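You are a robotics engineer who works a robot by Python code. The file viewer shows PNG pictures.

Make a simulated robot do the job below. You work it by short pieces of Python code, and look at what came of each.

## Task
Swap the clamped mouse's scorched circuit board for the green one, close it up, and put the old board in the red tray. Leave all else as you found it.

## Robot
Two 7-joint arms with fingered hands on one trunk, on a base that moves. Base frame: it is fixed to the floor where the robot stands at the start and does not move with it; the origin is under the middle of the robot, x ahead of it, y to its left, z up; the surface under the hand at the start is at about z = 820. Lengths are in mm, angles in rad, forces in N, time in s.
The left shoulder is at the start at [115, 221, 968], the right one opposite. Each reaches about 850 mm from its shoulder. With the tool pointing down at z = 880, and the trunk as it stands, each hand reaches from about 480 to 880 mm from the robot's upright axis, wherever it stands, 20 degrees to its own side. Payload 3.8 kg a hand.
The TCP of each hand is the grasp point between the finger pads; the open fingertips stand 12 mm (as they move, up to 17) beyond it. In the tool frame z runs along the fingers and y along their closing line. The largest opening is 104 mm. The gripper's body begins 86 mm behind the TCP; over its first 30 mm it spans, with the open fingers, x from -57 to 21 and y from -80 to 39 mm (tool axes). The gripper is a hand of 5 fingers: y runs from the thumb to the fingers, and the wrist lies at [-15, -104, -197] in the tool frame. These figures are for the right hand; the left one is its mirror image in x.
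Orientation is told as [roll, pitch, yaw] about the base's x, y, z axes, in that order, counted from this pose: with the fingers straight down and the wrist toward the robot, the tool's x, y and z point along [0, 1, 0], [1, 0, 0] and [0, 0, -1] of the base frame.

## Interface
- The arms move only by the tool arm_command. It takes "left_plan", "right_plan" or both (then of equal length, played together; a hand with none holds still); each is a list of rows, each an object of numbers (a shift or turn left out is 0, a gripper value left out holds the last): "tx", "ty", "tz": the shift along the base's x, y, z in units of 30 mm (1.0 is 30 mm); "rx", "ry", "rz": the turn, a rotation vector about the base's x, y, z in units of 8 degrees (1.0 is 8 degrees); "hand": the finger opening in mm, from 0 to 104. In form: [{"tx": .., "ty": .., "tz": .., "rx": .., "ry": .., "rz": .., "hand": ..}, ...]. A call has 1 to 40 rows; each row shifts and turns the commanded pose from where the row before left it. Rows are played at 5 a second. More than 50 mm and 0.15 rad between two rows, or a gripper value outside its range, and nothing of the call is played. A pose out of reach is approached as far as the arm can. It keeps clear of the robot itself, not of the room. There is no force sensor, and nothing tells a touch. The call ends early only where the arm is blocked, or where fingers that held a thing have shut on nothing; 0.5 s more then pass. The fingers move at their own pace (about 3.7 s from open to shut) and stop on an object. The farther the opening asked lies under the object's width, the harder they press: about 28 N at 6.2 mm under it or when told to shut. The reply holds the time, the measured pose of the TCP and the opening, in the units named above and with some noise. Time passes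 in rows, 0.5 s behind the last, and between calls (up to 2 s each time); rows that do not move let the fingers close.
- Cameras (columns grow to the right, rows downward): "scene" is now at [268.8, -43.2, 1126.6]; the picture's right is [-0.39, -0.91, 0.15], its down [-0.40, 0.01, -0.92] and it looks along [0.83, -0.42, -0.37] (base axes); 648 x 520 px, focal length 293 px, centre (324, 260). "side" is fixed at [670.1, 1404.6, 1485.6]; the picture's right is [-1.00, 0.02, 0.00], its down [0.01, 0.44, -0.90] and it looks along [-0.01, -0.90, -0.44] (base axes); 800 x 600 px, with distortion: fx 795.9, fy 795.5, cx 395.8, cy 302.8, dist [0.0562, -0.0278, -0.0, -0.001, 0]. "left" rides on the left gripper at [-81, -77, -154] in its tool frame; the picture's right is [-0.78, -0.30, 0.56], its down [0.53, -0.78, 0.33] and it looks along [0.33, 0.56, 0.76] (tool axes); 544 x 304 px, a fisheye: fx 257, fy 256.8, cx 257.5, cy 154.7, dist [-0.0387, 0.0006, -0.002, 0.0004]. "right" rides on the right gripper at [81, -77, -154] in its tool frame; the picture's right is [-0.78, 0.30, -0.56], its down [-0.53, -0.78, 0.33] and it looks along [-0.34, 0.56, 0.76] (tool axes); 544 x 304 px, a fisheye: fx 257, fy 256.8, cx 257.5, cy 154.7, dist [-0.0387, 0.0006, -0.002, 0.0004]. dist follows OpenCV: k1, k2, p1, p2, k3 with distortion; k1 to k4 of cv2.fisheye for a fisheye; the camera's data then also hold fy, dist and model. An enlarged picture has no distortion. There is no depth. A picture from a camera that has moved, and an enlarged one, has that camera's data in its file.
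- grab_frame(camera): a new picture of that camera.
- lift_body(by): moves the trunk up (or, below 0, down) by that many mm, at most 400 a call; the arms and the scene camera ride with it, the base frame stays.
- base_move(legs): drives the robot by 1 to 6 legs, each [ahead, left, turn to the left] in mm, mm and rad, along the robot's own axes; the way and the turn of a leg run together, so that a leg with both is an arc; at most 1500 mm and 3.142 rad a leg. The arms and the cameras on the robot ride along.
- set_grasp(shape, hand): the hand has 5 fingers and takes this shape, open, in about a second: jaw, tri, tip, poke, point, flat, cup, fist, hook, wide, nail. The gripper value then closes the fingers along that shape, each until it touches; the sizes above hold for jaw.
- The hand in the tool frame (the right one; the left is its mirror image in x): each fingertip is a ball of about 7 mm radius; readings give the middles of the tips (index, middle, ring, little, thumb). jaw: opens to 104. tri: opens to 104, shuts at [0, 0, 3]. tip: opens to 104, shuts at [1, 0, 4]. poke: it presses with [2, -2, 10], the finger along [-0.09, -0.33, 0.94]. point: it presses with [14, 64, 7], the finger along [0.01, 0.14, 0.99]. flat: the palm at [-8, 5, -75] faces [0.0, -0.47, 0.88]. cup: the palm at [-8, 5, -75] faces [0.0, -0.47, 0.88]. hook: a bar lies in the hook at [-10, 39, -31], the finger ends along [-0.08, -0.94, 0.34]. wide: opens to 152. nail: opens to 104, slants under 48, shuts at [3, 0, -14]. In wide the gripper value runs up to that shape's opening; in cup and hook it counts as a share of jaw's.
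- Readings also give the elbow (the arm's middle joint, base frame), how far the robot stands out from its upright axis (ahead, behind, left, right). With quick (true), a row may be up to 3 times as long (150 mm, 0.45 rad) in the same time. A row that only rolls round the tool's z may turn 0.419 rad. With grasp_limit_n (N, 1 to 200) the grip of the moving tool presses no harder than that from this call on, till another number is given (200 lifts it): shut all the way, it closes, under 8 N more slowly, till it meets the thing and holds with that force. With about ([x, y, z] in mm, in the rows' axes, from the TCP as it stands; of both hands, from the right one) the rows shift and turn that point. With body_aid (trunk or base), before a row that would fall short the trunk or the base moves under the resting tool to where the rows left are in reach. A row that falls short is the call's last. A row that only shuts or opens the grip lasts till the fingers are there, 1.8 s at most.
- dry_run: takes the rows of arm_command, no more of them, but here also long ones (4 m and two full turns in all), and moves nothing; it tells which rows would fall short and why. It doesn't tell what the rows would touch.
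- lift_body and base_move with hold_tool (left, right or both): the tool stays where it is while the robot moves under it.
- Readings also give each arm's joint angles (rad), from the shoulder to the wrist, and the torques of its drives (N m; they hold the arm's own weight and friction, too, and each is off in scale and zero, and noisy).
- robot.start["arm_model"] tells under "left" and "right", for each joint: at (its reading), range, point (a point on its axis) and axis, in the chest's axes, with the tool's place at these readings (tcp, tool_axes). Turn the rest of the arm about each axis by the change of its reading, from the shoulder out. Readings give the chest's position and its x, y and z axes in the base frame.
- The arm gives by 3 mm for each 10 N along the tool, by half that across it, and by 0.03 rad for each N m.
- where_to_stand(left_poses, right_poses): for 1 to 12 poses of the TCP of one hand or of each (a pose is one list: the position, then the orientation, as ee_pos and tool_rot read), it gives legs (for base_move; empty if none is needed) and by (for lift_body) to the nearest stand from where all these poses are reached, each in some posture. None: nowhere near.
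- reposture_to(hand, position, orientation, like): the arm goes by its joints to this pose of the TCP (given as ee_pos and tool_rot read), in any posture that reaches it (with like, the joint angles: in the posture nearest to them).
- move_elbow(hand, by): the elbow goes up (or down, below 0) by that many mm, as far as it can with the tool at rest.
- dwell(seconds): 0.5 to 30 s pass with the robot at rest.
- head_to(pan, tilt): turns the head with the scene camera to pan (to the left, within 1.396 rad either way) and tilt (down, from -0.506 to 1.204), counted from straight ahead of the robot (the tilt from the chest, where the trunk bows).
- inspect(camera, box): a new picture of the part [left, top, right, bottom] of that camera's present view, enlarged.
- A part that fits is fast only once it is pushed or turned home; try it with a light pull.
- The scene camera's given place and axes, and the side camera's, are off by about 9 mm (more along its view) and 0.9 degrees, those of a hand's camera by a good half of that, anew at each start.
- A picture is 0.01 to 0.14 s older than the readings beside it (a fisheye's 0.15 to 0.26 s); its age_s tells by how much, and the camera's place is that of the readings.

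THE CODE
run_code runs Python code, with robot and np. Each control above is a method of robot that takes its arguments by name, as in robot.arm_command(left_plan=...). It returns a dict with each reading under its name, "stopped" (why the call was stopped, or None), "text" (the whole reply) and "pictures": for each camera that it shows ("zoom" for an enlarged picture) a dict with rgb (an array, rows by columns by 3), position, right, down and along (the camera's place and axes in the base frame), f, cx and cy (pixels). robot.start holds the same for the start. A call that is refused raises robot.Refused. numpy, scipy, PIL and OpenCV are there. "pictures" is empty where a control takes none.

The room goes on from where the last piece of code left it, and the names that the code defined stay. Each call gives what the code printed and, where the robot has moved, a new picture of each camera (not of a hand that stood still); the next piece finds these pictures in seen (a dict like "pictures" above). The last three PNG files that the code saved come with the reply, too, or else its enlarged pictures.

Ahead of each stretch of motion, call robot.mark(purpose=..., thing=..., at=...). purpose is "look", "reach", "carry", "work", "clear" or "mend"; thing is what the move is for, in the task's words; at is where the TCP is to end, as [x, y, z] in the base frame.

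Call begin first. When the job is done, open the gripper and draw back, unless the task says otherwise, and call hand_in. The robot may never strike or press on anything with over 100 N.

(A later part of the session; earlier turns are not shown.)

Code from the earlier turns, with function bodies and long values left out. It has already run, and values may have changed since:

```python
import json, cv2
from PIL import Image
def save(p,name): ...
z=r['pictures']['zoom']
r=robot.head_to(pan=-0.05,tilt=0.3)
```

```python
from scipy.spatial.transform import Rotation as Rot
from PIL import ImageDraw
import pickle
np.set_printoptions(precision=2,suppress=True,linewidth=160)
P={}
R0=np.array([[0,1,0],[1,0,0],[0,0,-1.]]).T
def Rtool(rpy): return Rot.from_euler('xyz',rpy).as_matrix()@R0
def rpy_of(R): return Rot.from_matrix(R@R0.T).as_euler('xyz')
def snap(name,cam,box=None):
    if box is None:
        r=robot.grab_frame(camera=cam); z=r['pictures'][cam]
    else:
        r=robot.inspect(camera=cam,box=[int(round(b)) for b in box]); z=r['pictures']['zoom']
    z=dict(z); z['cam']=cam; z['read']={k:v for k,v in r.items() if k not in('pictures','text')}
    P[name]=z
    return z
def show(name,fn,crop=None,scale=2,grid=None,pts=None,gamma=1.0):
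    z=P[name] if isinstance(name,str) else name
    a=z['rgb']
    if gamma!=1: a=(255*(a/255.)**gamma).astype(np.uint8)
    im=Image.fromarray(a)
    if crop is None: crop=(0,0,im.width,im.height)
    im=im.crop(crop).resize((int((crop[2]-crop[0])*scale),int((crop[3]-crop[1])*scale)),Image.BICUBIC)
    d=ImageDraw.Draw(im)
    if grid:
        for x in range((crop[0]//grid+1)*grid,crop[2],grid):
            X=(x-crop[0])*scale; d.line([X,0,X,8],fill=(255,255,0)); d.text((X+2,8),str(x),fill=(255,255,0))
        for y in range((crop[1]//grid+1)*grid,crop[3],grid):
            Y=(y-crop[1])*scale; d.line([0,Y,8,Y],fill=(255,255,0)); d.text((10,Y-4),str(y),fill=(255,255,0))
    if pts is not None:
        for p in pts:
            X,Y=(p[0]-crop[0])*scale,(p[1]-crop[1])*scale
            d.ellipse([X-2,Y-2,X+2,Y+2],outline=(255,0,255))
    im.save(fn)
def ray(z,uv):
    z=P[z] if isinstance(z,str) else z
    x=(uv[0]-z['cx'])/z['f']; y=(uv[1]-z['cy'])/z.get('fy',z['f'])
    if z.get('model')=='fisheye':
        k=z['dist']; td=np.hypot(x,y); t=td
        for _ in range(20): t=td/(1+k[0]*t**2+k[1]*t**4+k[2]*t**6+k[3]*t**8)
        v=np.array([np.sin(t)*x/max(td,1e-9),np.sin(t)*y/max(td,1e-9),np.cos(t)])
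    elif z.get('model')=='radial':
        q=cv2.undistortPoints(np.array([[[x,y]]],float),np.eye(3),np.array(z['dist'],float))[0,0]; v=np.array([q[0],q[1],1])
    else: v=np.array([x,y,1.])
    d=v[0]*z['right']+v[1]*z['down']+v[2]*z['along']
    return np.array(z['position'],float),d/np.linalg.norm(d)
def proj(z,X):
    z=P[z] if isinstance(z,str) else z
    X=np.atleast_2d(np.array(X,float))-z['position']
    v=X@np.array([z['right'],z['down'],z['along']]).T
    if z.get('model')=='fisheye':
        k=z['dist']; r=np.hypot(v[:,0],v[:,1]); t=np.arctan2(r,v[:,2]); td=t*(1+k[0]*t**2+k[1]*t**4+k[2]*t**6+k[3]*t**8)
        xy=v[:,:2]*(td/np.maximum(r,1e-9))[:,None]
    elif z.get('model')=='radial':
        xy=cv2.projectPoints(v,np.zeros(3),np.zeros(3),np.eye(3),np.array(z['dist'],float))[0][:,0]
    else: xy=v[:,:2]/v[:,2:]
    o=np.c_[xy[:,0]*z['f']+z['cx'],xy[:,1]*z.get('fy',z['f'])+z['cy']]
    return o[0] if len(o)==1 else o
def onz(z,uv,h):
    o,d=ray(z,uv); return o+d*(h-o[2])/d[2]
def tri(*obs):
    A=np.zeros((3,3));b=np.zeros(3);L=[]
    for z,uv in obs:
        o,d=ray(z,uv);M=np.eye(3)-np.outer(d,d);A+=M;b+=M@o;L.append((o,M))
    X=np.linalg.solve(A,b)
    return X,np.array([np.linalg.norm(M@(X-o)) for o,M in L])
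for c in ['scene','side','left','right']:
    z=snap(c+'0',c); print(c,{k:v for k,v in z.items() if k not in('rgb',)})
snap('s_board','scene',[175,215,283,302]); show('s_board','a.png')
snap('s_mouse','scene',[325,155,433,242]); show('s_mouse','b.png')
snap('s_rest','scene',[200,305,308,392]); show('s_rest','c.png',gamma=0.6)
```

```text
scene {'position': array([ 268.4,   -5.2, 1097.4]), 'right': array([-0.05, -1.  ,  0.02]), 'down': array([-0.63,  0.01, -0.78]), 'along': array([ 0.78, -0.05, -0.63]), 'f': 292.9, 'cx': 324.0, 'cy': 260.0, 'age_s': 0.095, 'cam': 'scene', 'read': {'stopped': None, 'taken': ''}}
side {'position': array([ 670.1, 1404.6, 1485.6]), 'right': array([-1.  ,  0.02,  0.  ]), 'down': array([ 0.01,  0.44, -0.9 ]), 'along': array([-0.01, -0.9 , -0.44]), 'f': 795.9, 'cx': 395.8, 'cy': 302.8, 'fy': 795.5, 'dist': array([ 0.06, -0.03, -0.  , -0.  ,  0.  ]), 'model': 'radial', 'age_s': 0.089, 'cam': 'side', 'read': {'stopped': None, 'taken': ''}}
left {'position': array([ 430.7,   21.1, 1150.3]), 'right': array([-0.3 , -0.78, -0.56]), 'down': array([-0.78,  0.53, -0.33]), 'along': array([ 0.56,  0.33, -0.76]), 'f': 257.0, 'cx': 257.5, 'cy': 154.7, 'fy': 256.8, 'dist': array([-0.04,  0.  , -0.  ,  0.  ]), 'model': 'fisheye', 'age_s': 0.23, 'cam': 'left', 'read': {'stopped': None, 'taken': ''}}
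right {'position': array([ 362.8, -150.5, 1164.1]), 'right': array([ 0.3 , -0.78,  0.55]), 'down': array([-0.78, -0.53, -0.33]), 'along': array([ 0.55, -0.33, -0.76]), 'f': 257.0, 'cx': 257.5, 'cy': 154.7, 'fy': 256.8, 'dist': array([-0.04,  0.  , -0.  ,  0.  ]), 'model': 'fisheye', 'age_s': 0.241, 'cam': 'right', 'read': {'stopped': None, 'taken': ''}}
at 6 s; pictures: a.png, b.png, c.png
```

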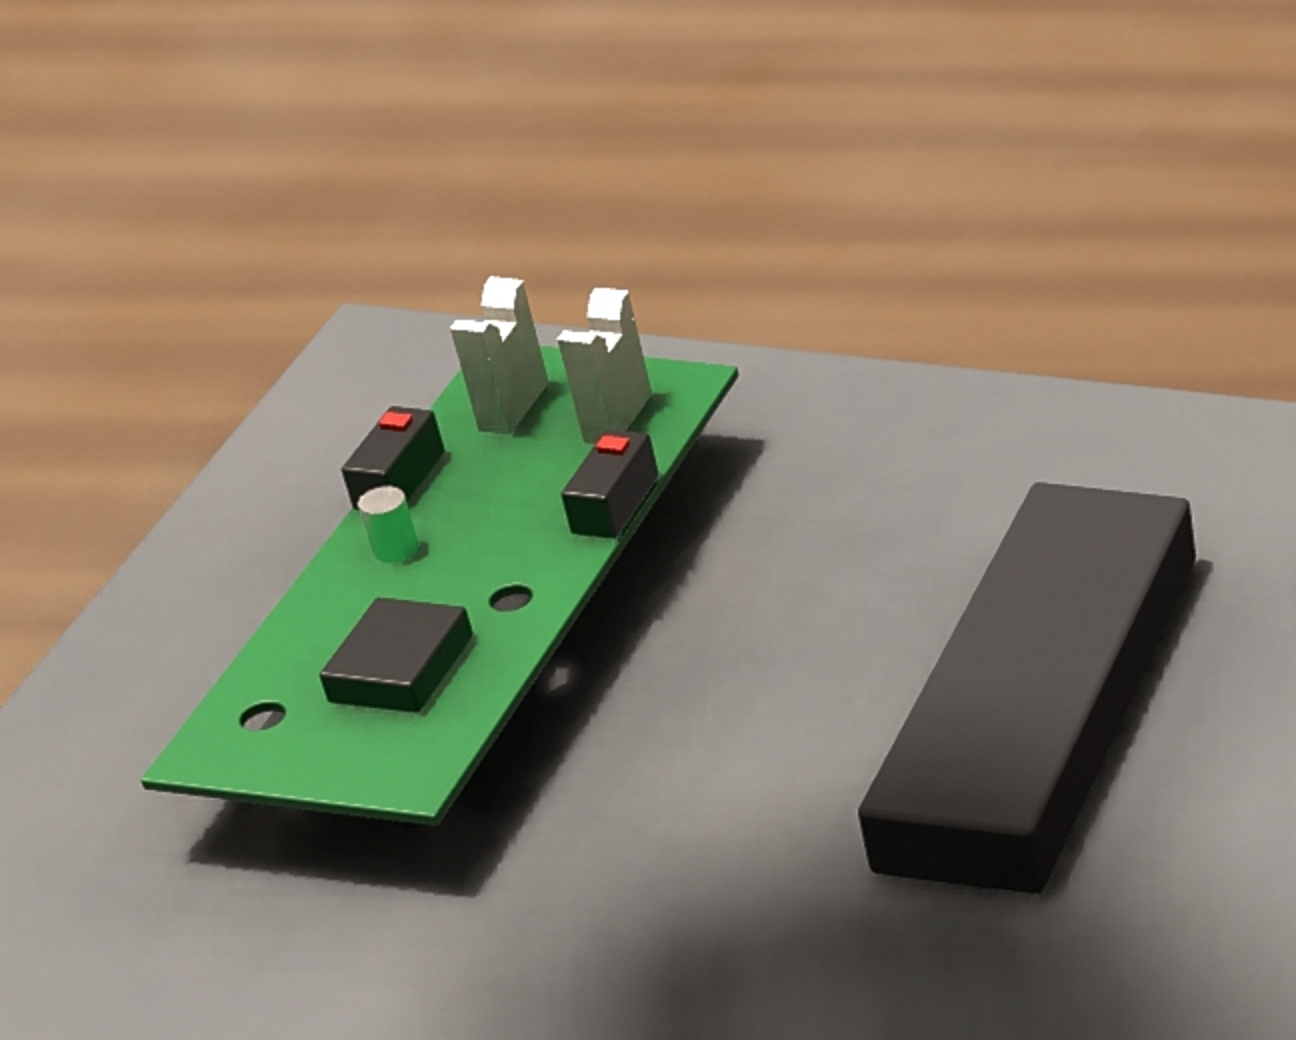

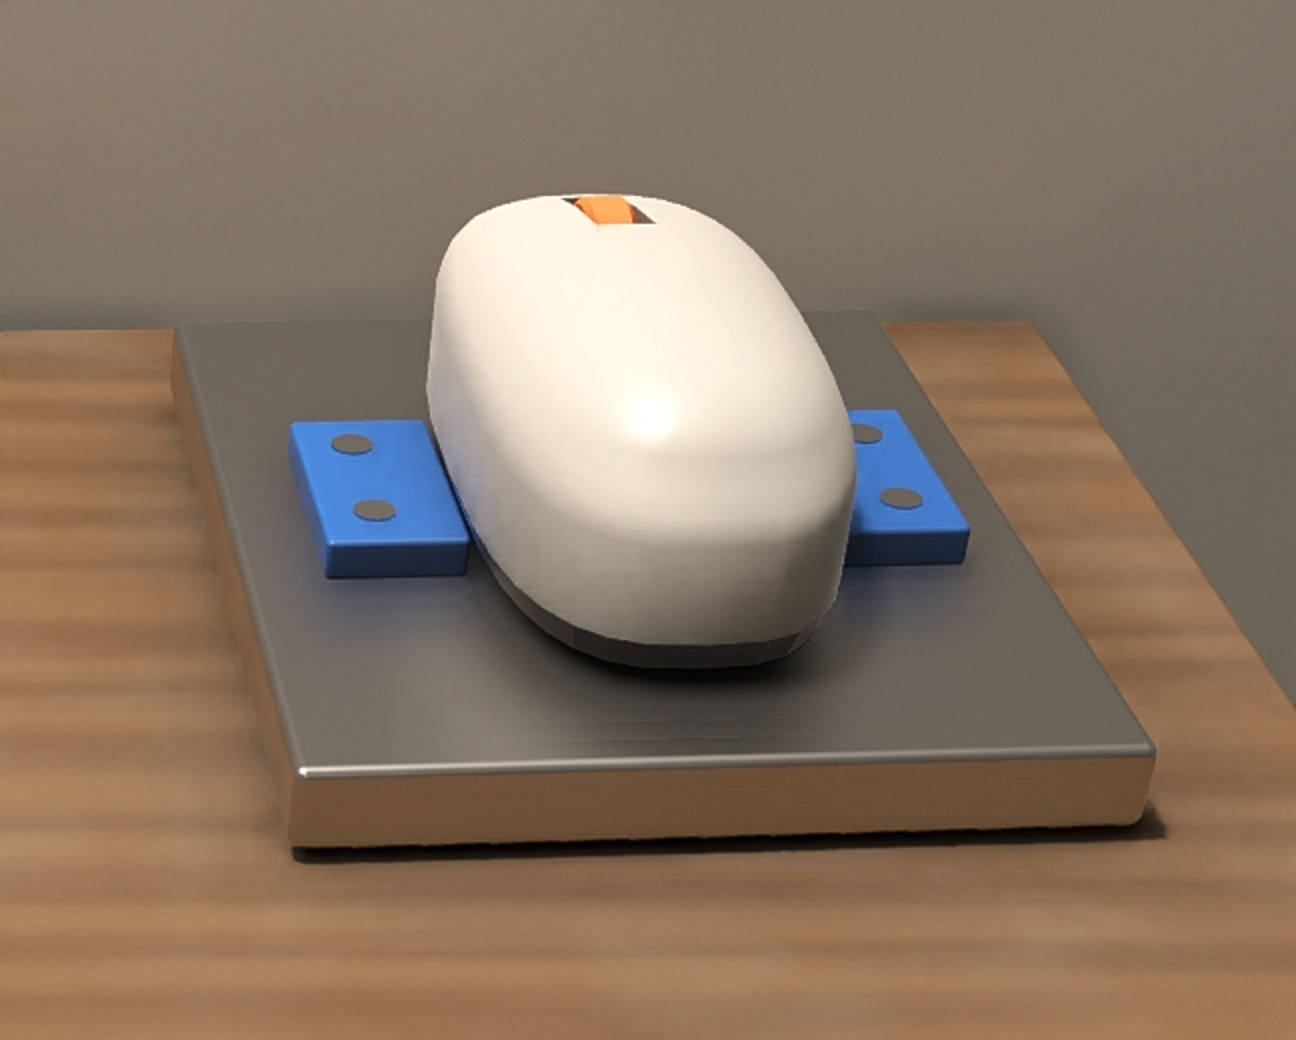

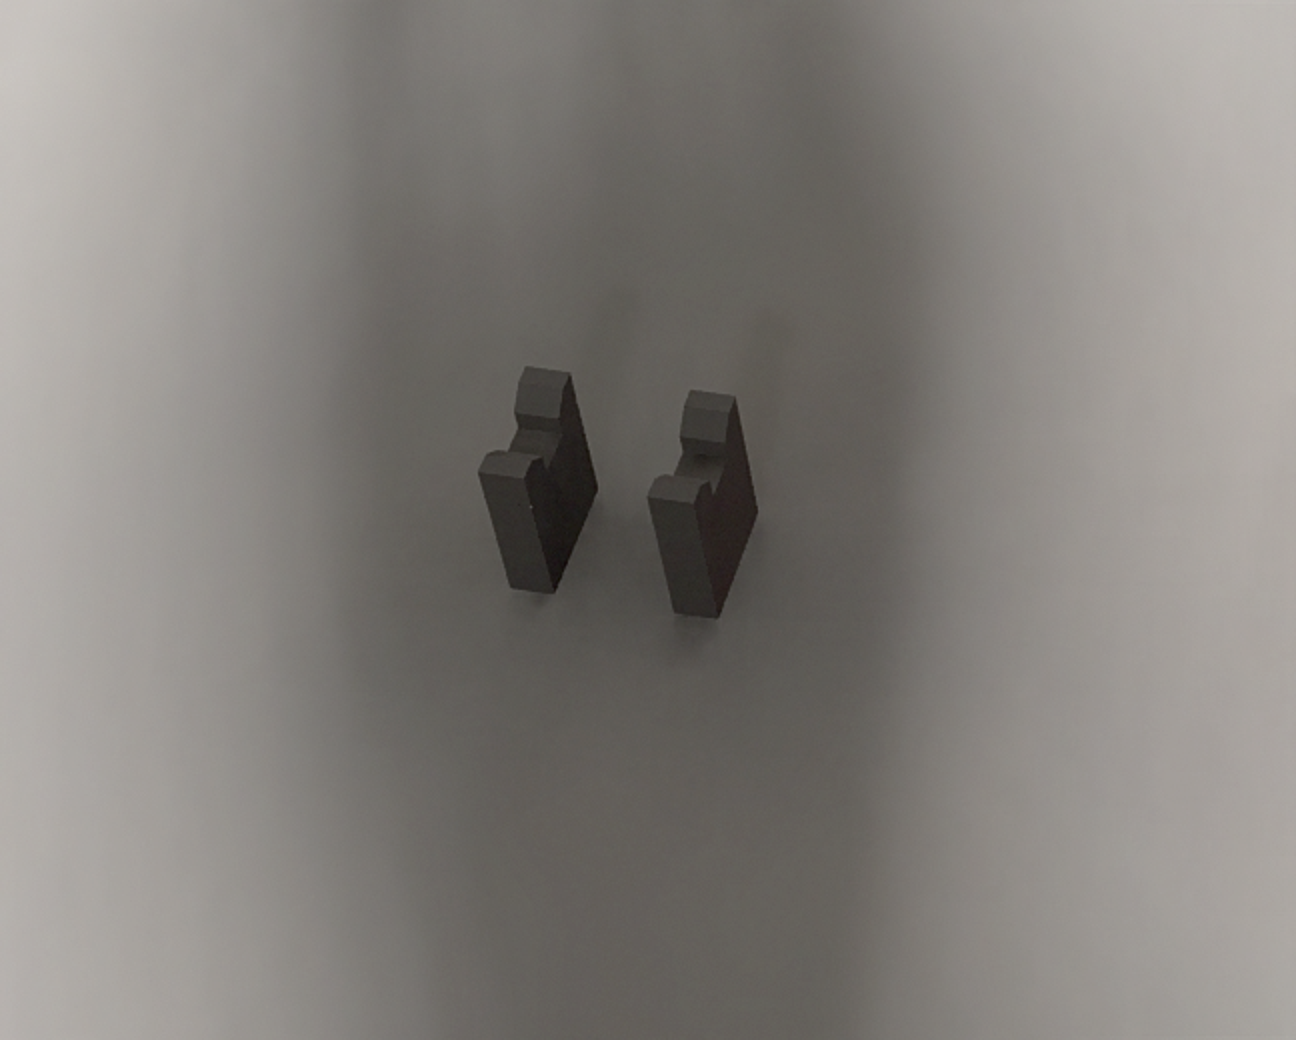

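```python
def aim(name,cam,X,zoom=6):
    z=snap('_'+cam,cam); u=proj(z,X); H,W=z['rgb'].shape[:2]
    if cam in('left','right'): w=h=W/zoom
    else: w,h=W/zoom,H/zoom
    l=min(max(u[0]-w/2,0),W-w); t=min(max(u[1]-h/2,0),H-h)
    return snap(name,cam,[l,t,l+w,t+h])
Xm=onz('scene0',(378,200),850); Xb=onz('scene0',(212,263),832); print(Xm,Xb)
aim('d_mouse','side',Xm); show('d_mouse','a.png',scale=2)
aim('l_mouse','left',Xm,6); show('l_mouse','b.png')
aim('r_mouse','right',Xm,6); show('r_mouse','c.png')
for n in ['d_mouse','l_mouse','r_mouse']: print(n,{k:(v.tolist() if hasattr(v,'tolist') else v) for k,v in P[n].items() if k!='rgb'},P[n]['rgb'].shape)
```

```text
[ 748.23 -130.27  850.  ] [595.22 133.53 832.  ]
d_mouse {'position': [670.1, 1404.6, 1485.6], 'right': [-0.9999, 0.0156, 0.0], 'down': [0.0069, 0.442, -0.897], 'along': [-0.014, -0.8969, -0.4421], 'f': 4788.3, 'cx': 695.9, 'cy': 612.1, 'age_s': 0.089, 'cam': 'side', 'read': {'stopped': None, '6.02 times; it has an f, cx and cy of its own': ''}} (602, 800, 3)
l_mouse {'position': [430.7, 21.1, 1150.3], 'right': [-0.2962, -0.7759, -0.557], 'down': [-0.7773, 0.5347, -0.3316], 'along': [0.5551, 0.3347, -0.7615], 'f': 896.6, 'cx': -247.7, 'cy': 775.6, 'age_s': 0.23, 'cam': 'left', 'read': {'stopped': None, '3.49 times; it has an f, cx and cy of its own': ''}} (544, 544, 3)
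r_mouse {'position': [362.8, -150.5, 1164.1], 'right': [0.2972, -0.7773, 0.5545], 'down': [-0.7776, -0.5341, -0.3319], 'along': [0.5541, -0.3326, -0.7631], 'f': 1118.8, 'cx': 486.5, 'cy': 827.7, 'age_s': 0.241, 'cam': 'right', 'read': {'stopped': None, '4.35 times; it has an f, cx and cy of its own': ''}} (544, 544, 3)
at 6 s; pictures: a.png, b.png, c.png
```

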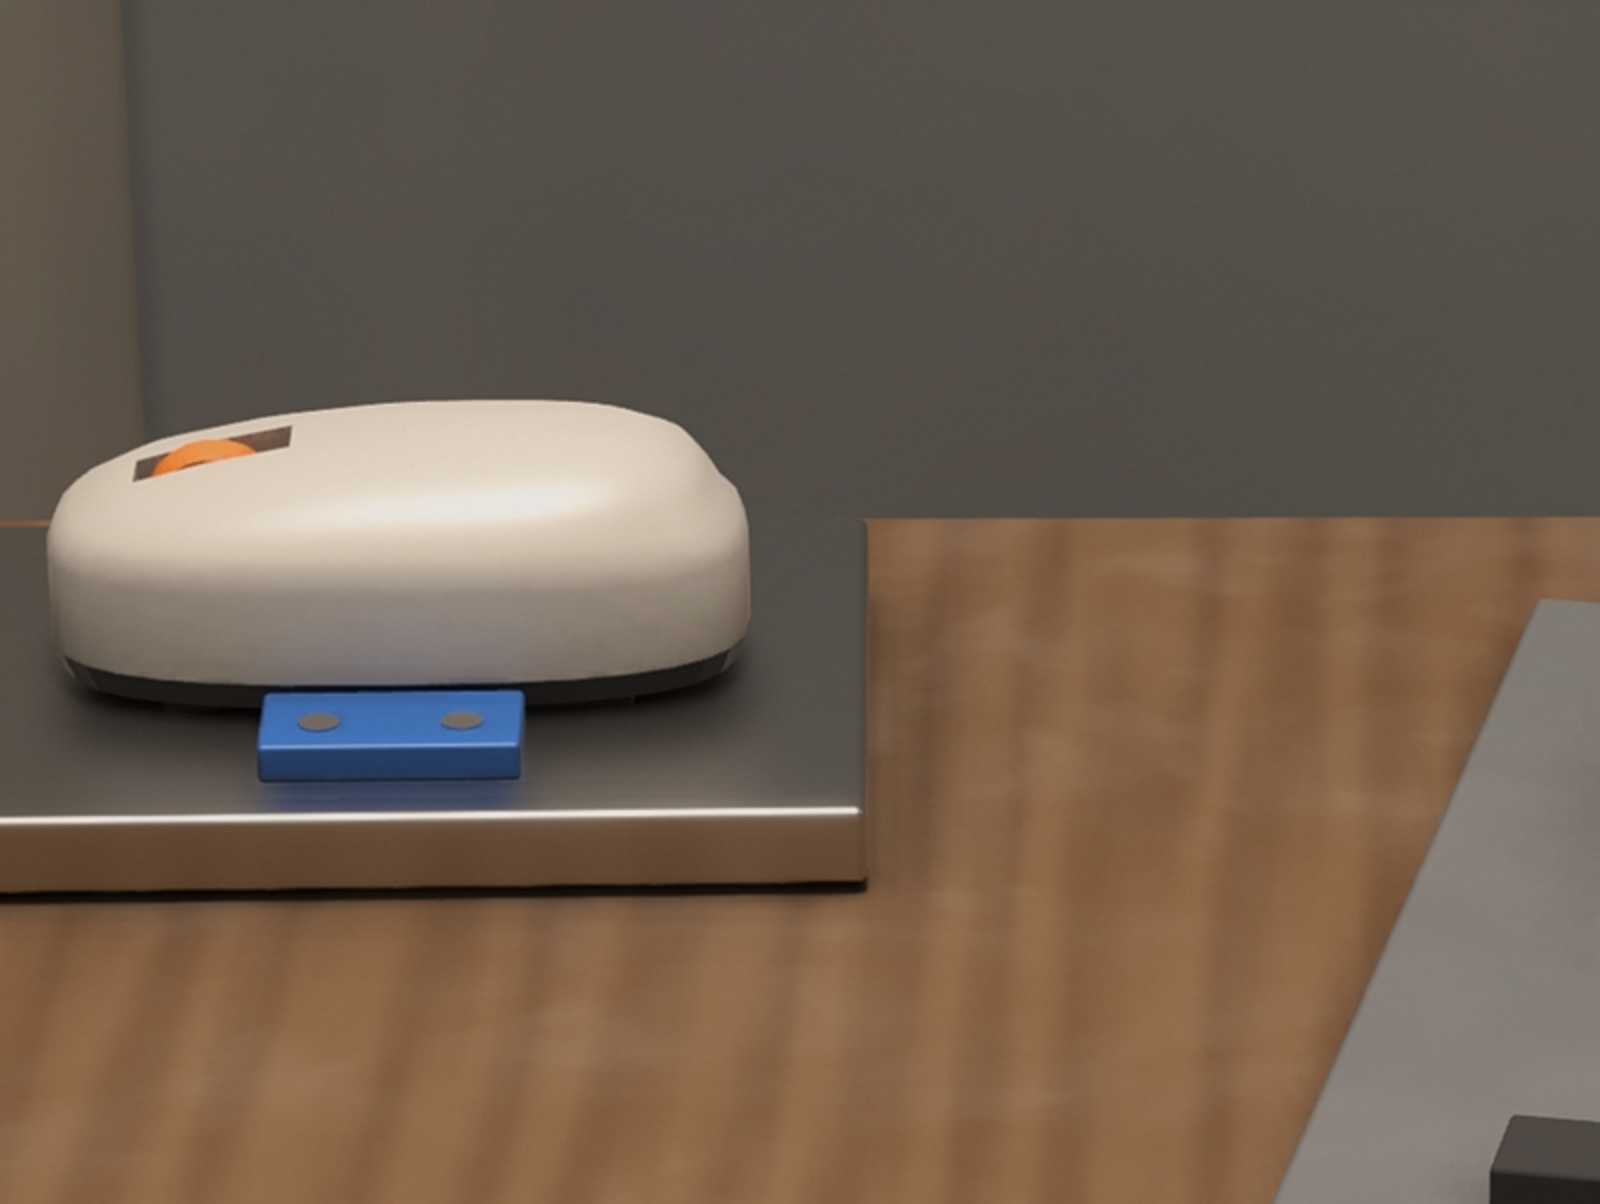

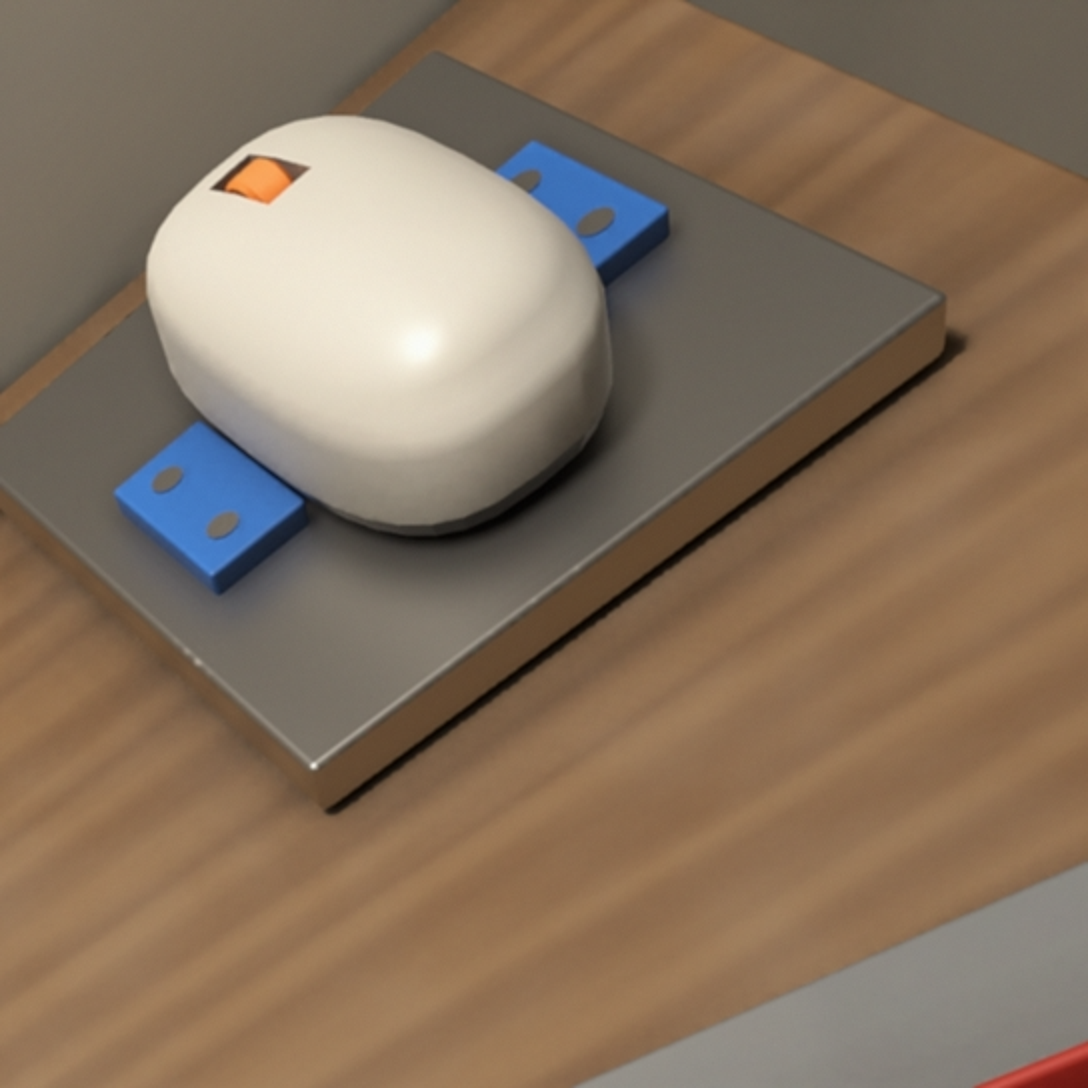

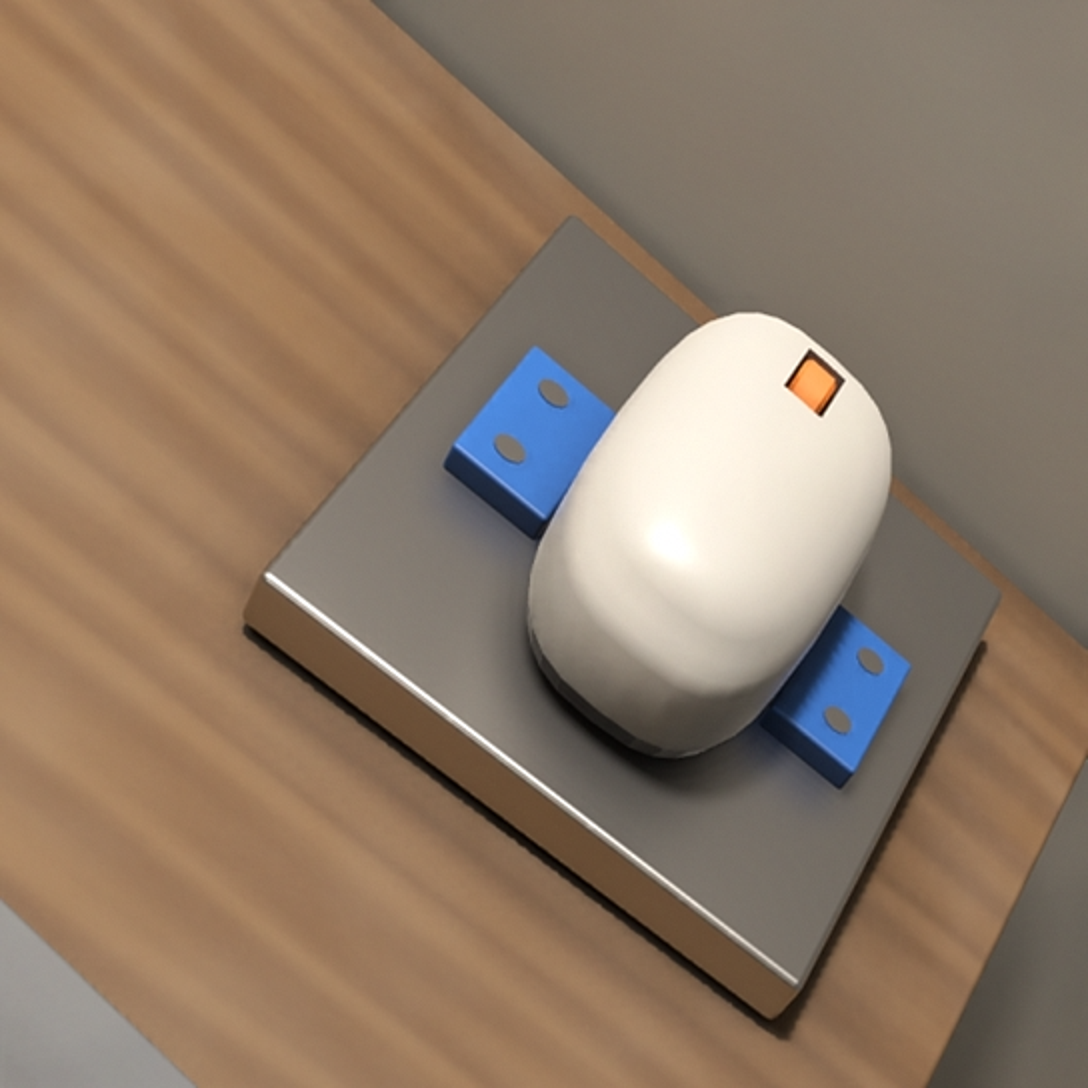

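```python
aim('d_board','side',Xb+[-40,-20,0]); show('d_board','a.png',scale=2)
aim('l_board','left',Xb+[0,-20,0],6); show('l_board','b.png')
aim('r_board','right',Xb+[0,-20,0],6); show('r_board','c.png')
```

```text
at 6 s; pictures: a.png, b.png, c.png
```

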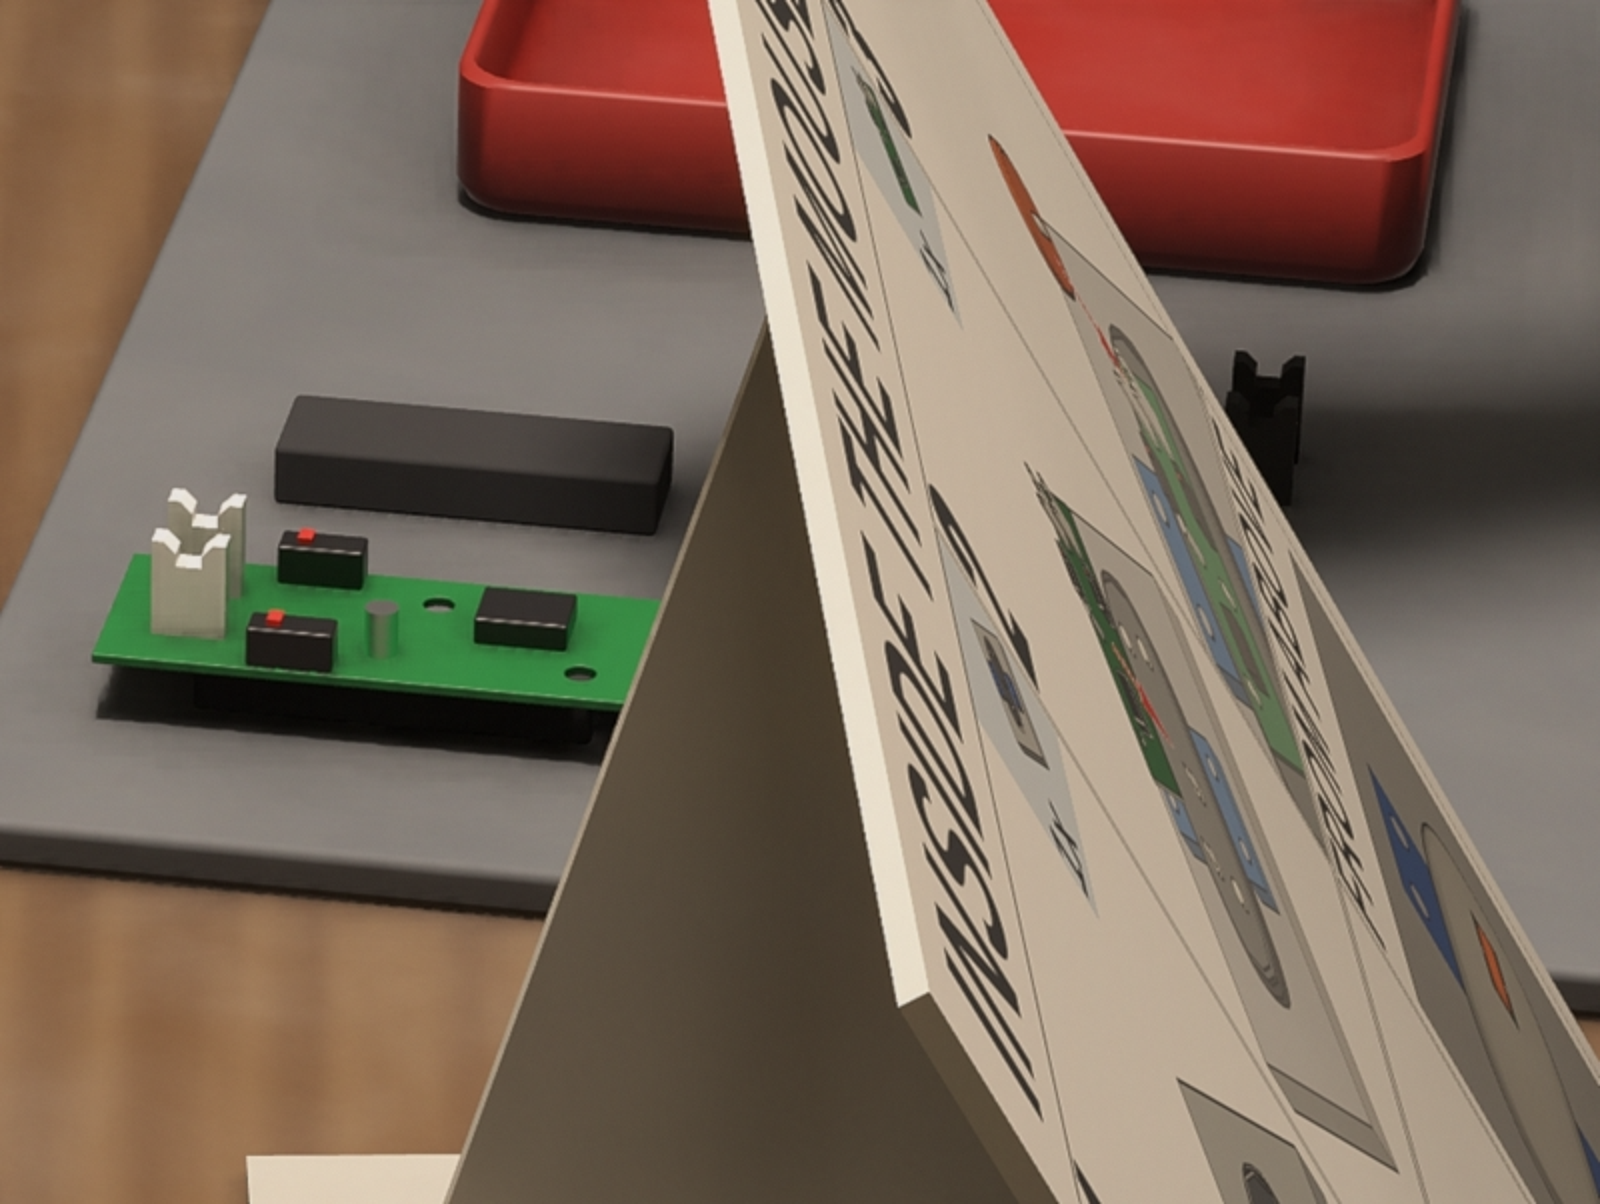

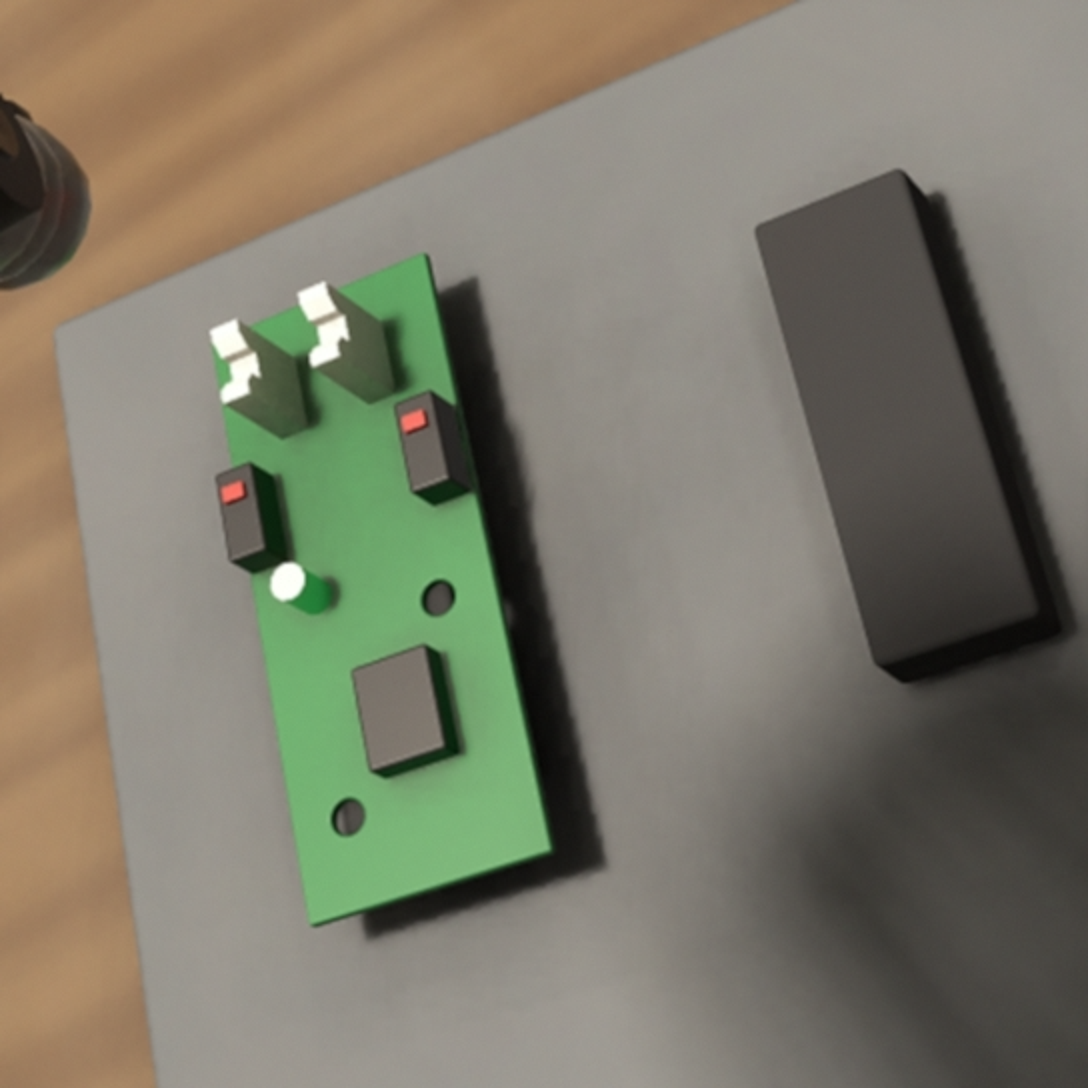

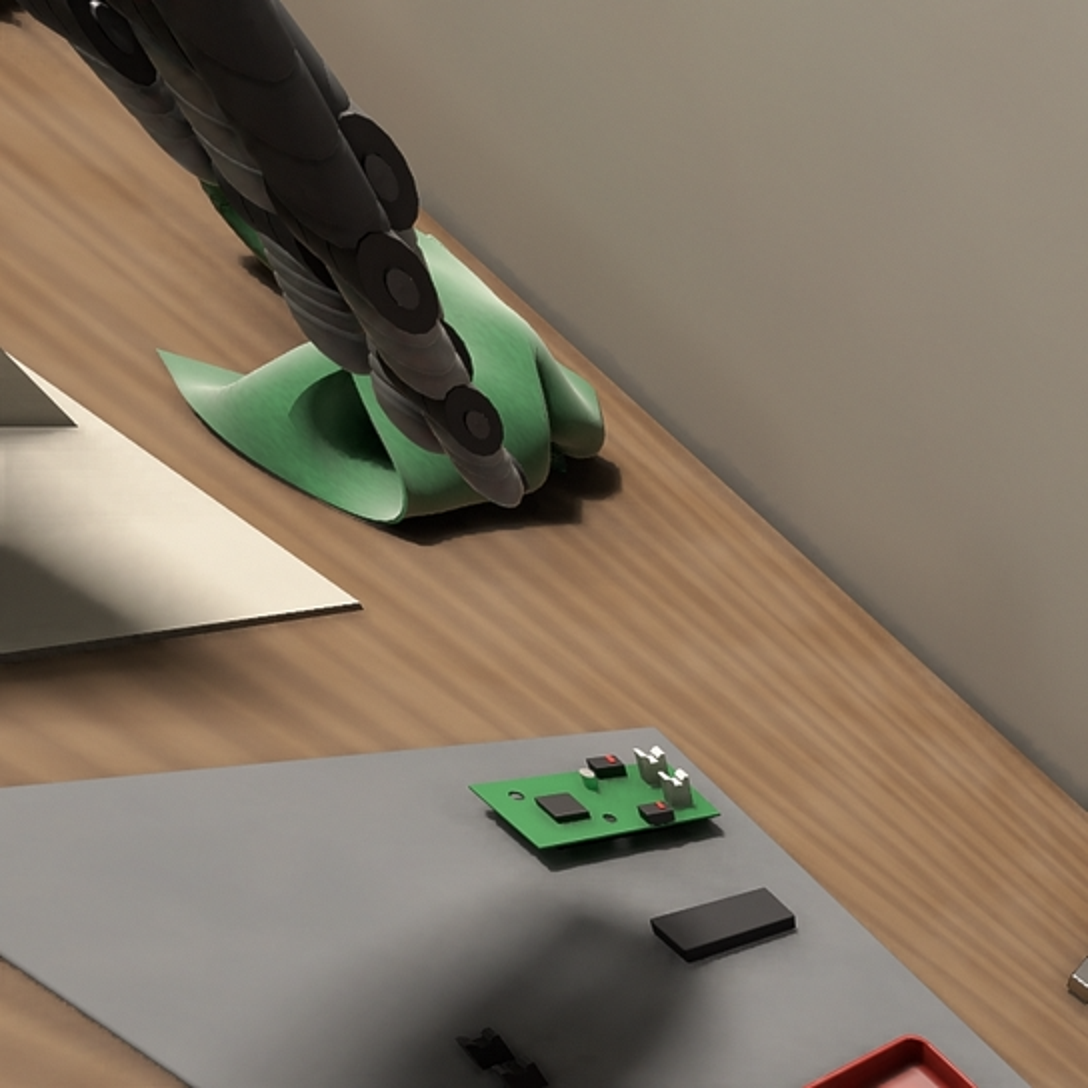

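```python
def aim(name,cam,X,zoom=6):
    z=snap('_'+cam,cam); u=proj(z,X); H,W=z['rgb'].shape[:2]
    if cam in('left','right'):
        w=W/zoom
        for it in range(3):
            l=min(max(u[0]-w/2,0),W-w); t=min(max(u[1]-w/2,0),H-w)
            q=snap(name,cam,[l,t,l+w,t+w]); k=q['f']/257/zoom
            if abs(k-1)<0.08: break
            w=max(w*k,12)
        return q
    w,h=W/zoom,H/zoom
    l=min(max(u[0]-w/2,0),W-w); t=min(max(u[1]-h/2,0),H-h)
    return snap(name,cam,[l,t,l+w,t+h])
Xr=onz('scene0',(252,346),835); print(Xr)
aim('r_board','right',onz('r_board',(310,415),835),3.5); show('r_board','a.png')
aim('l_rest','left',Xr,7); show('l_rest','b.png',gamma=0.6)
aim('r_rest','right',Xr,6); show('r_rest','c.png',gamma=0.6)
```

```text
[453.32  56.71 835.  ]
at 6 s; pictures: a.png, b.png, c.png
```

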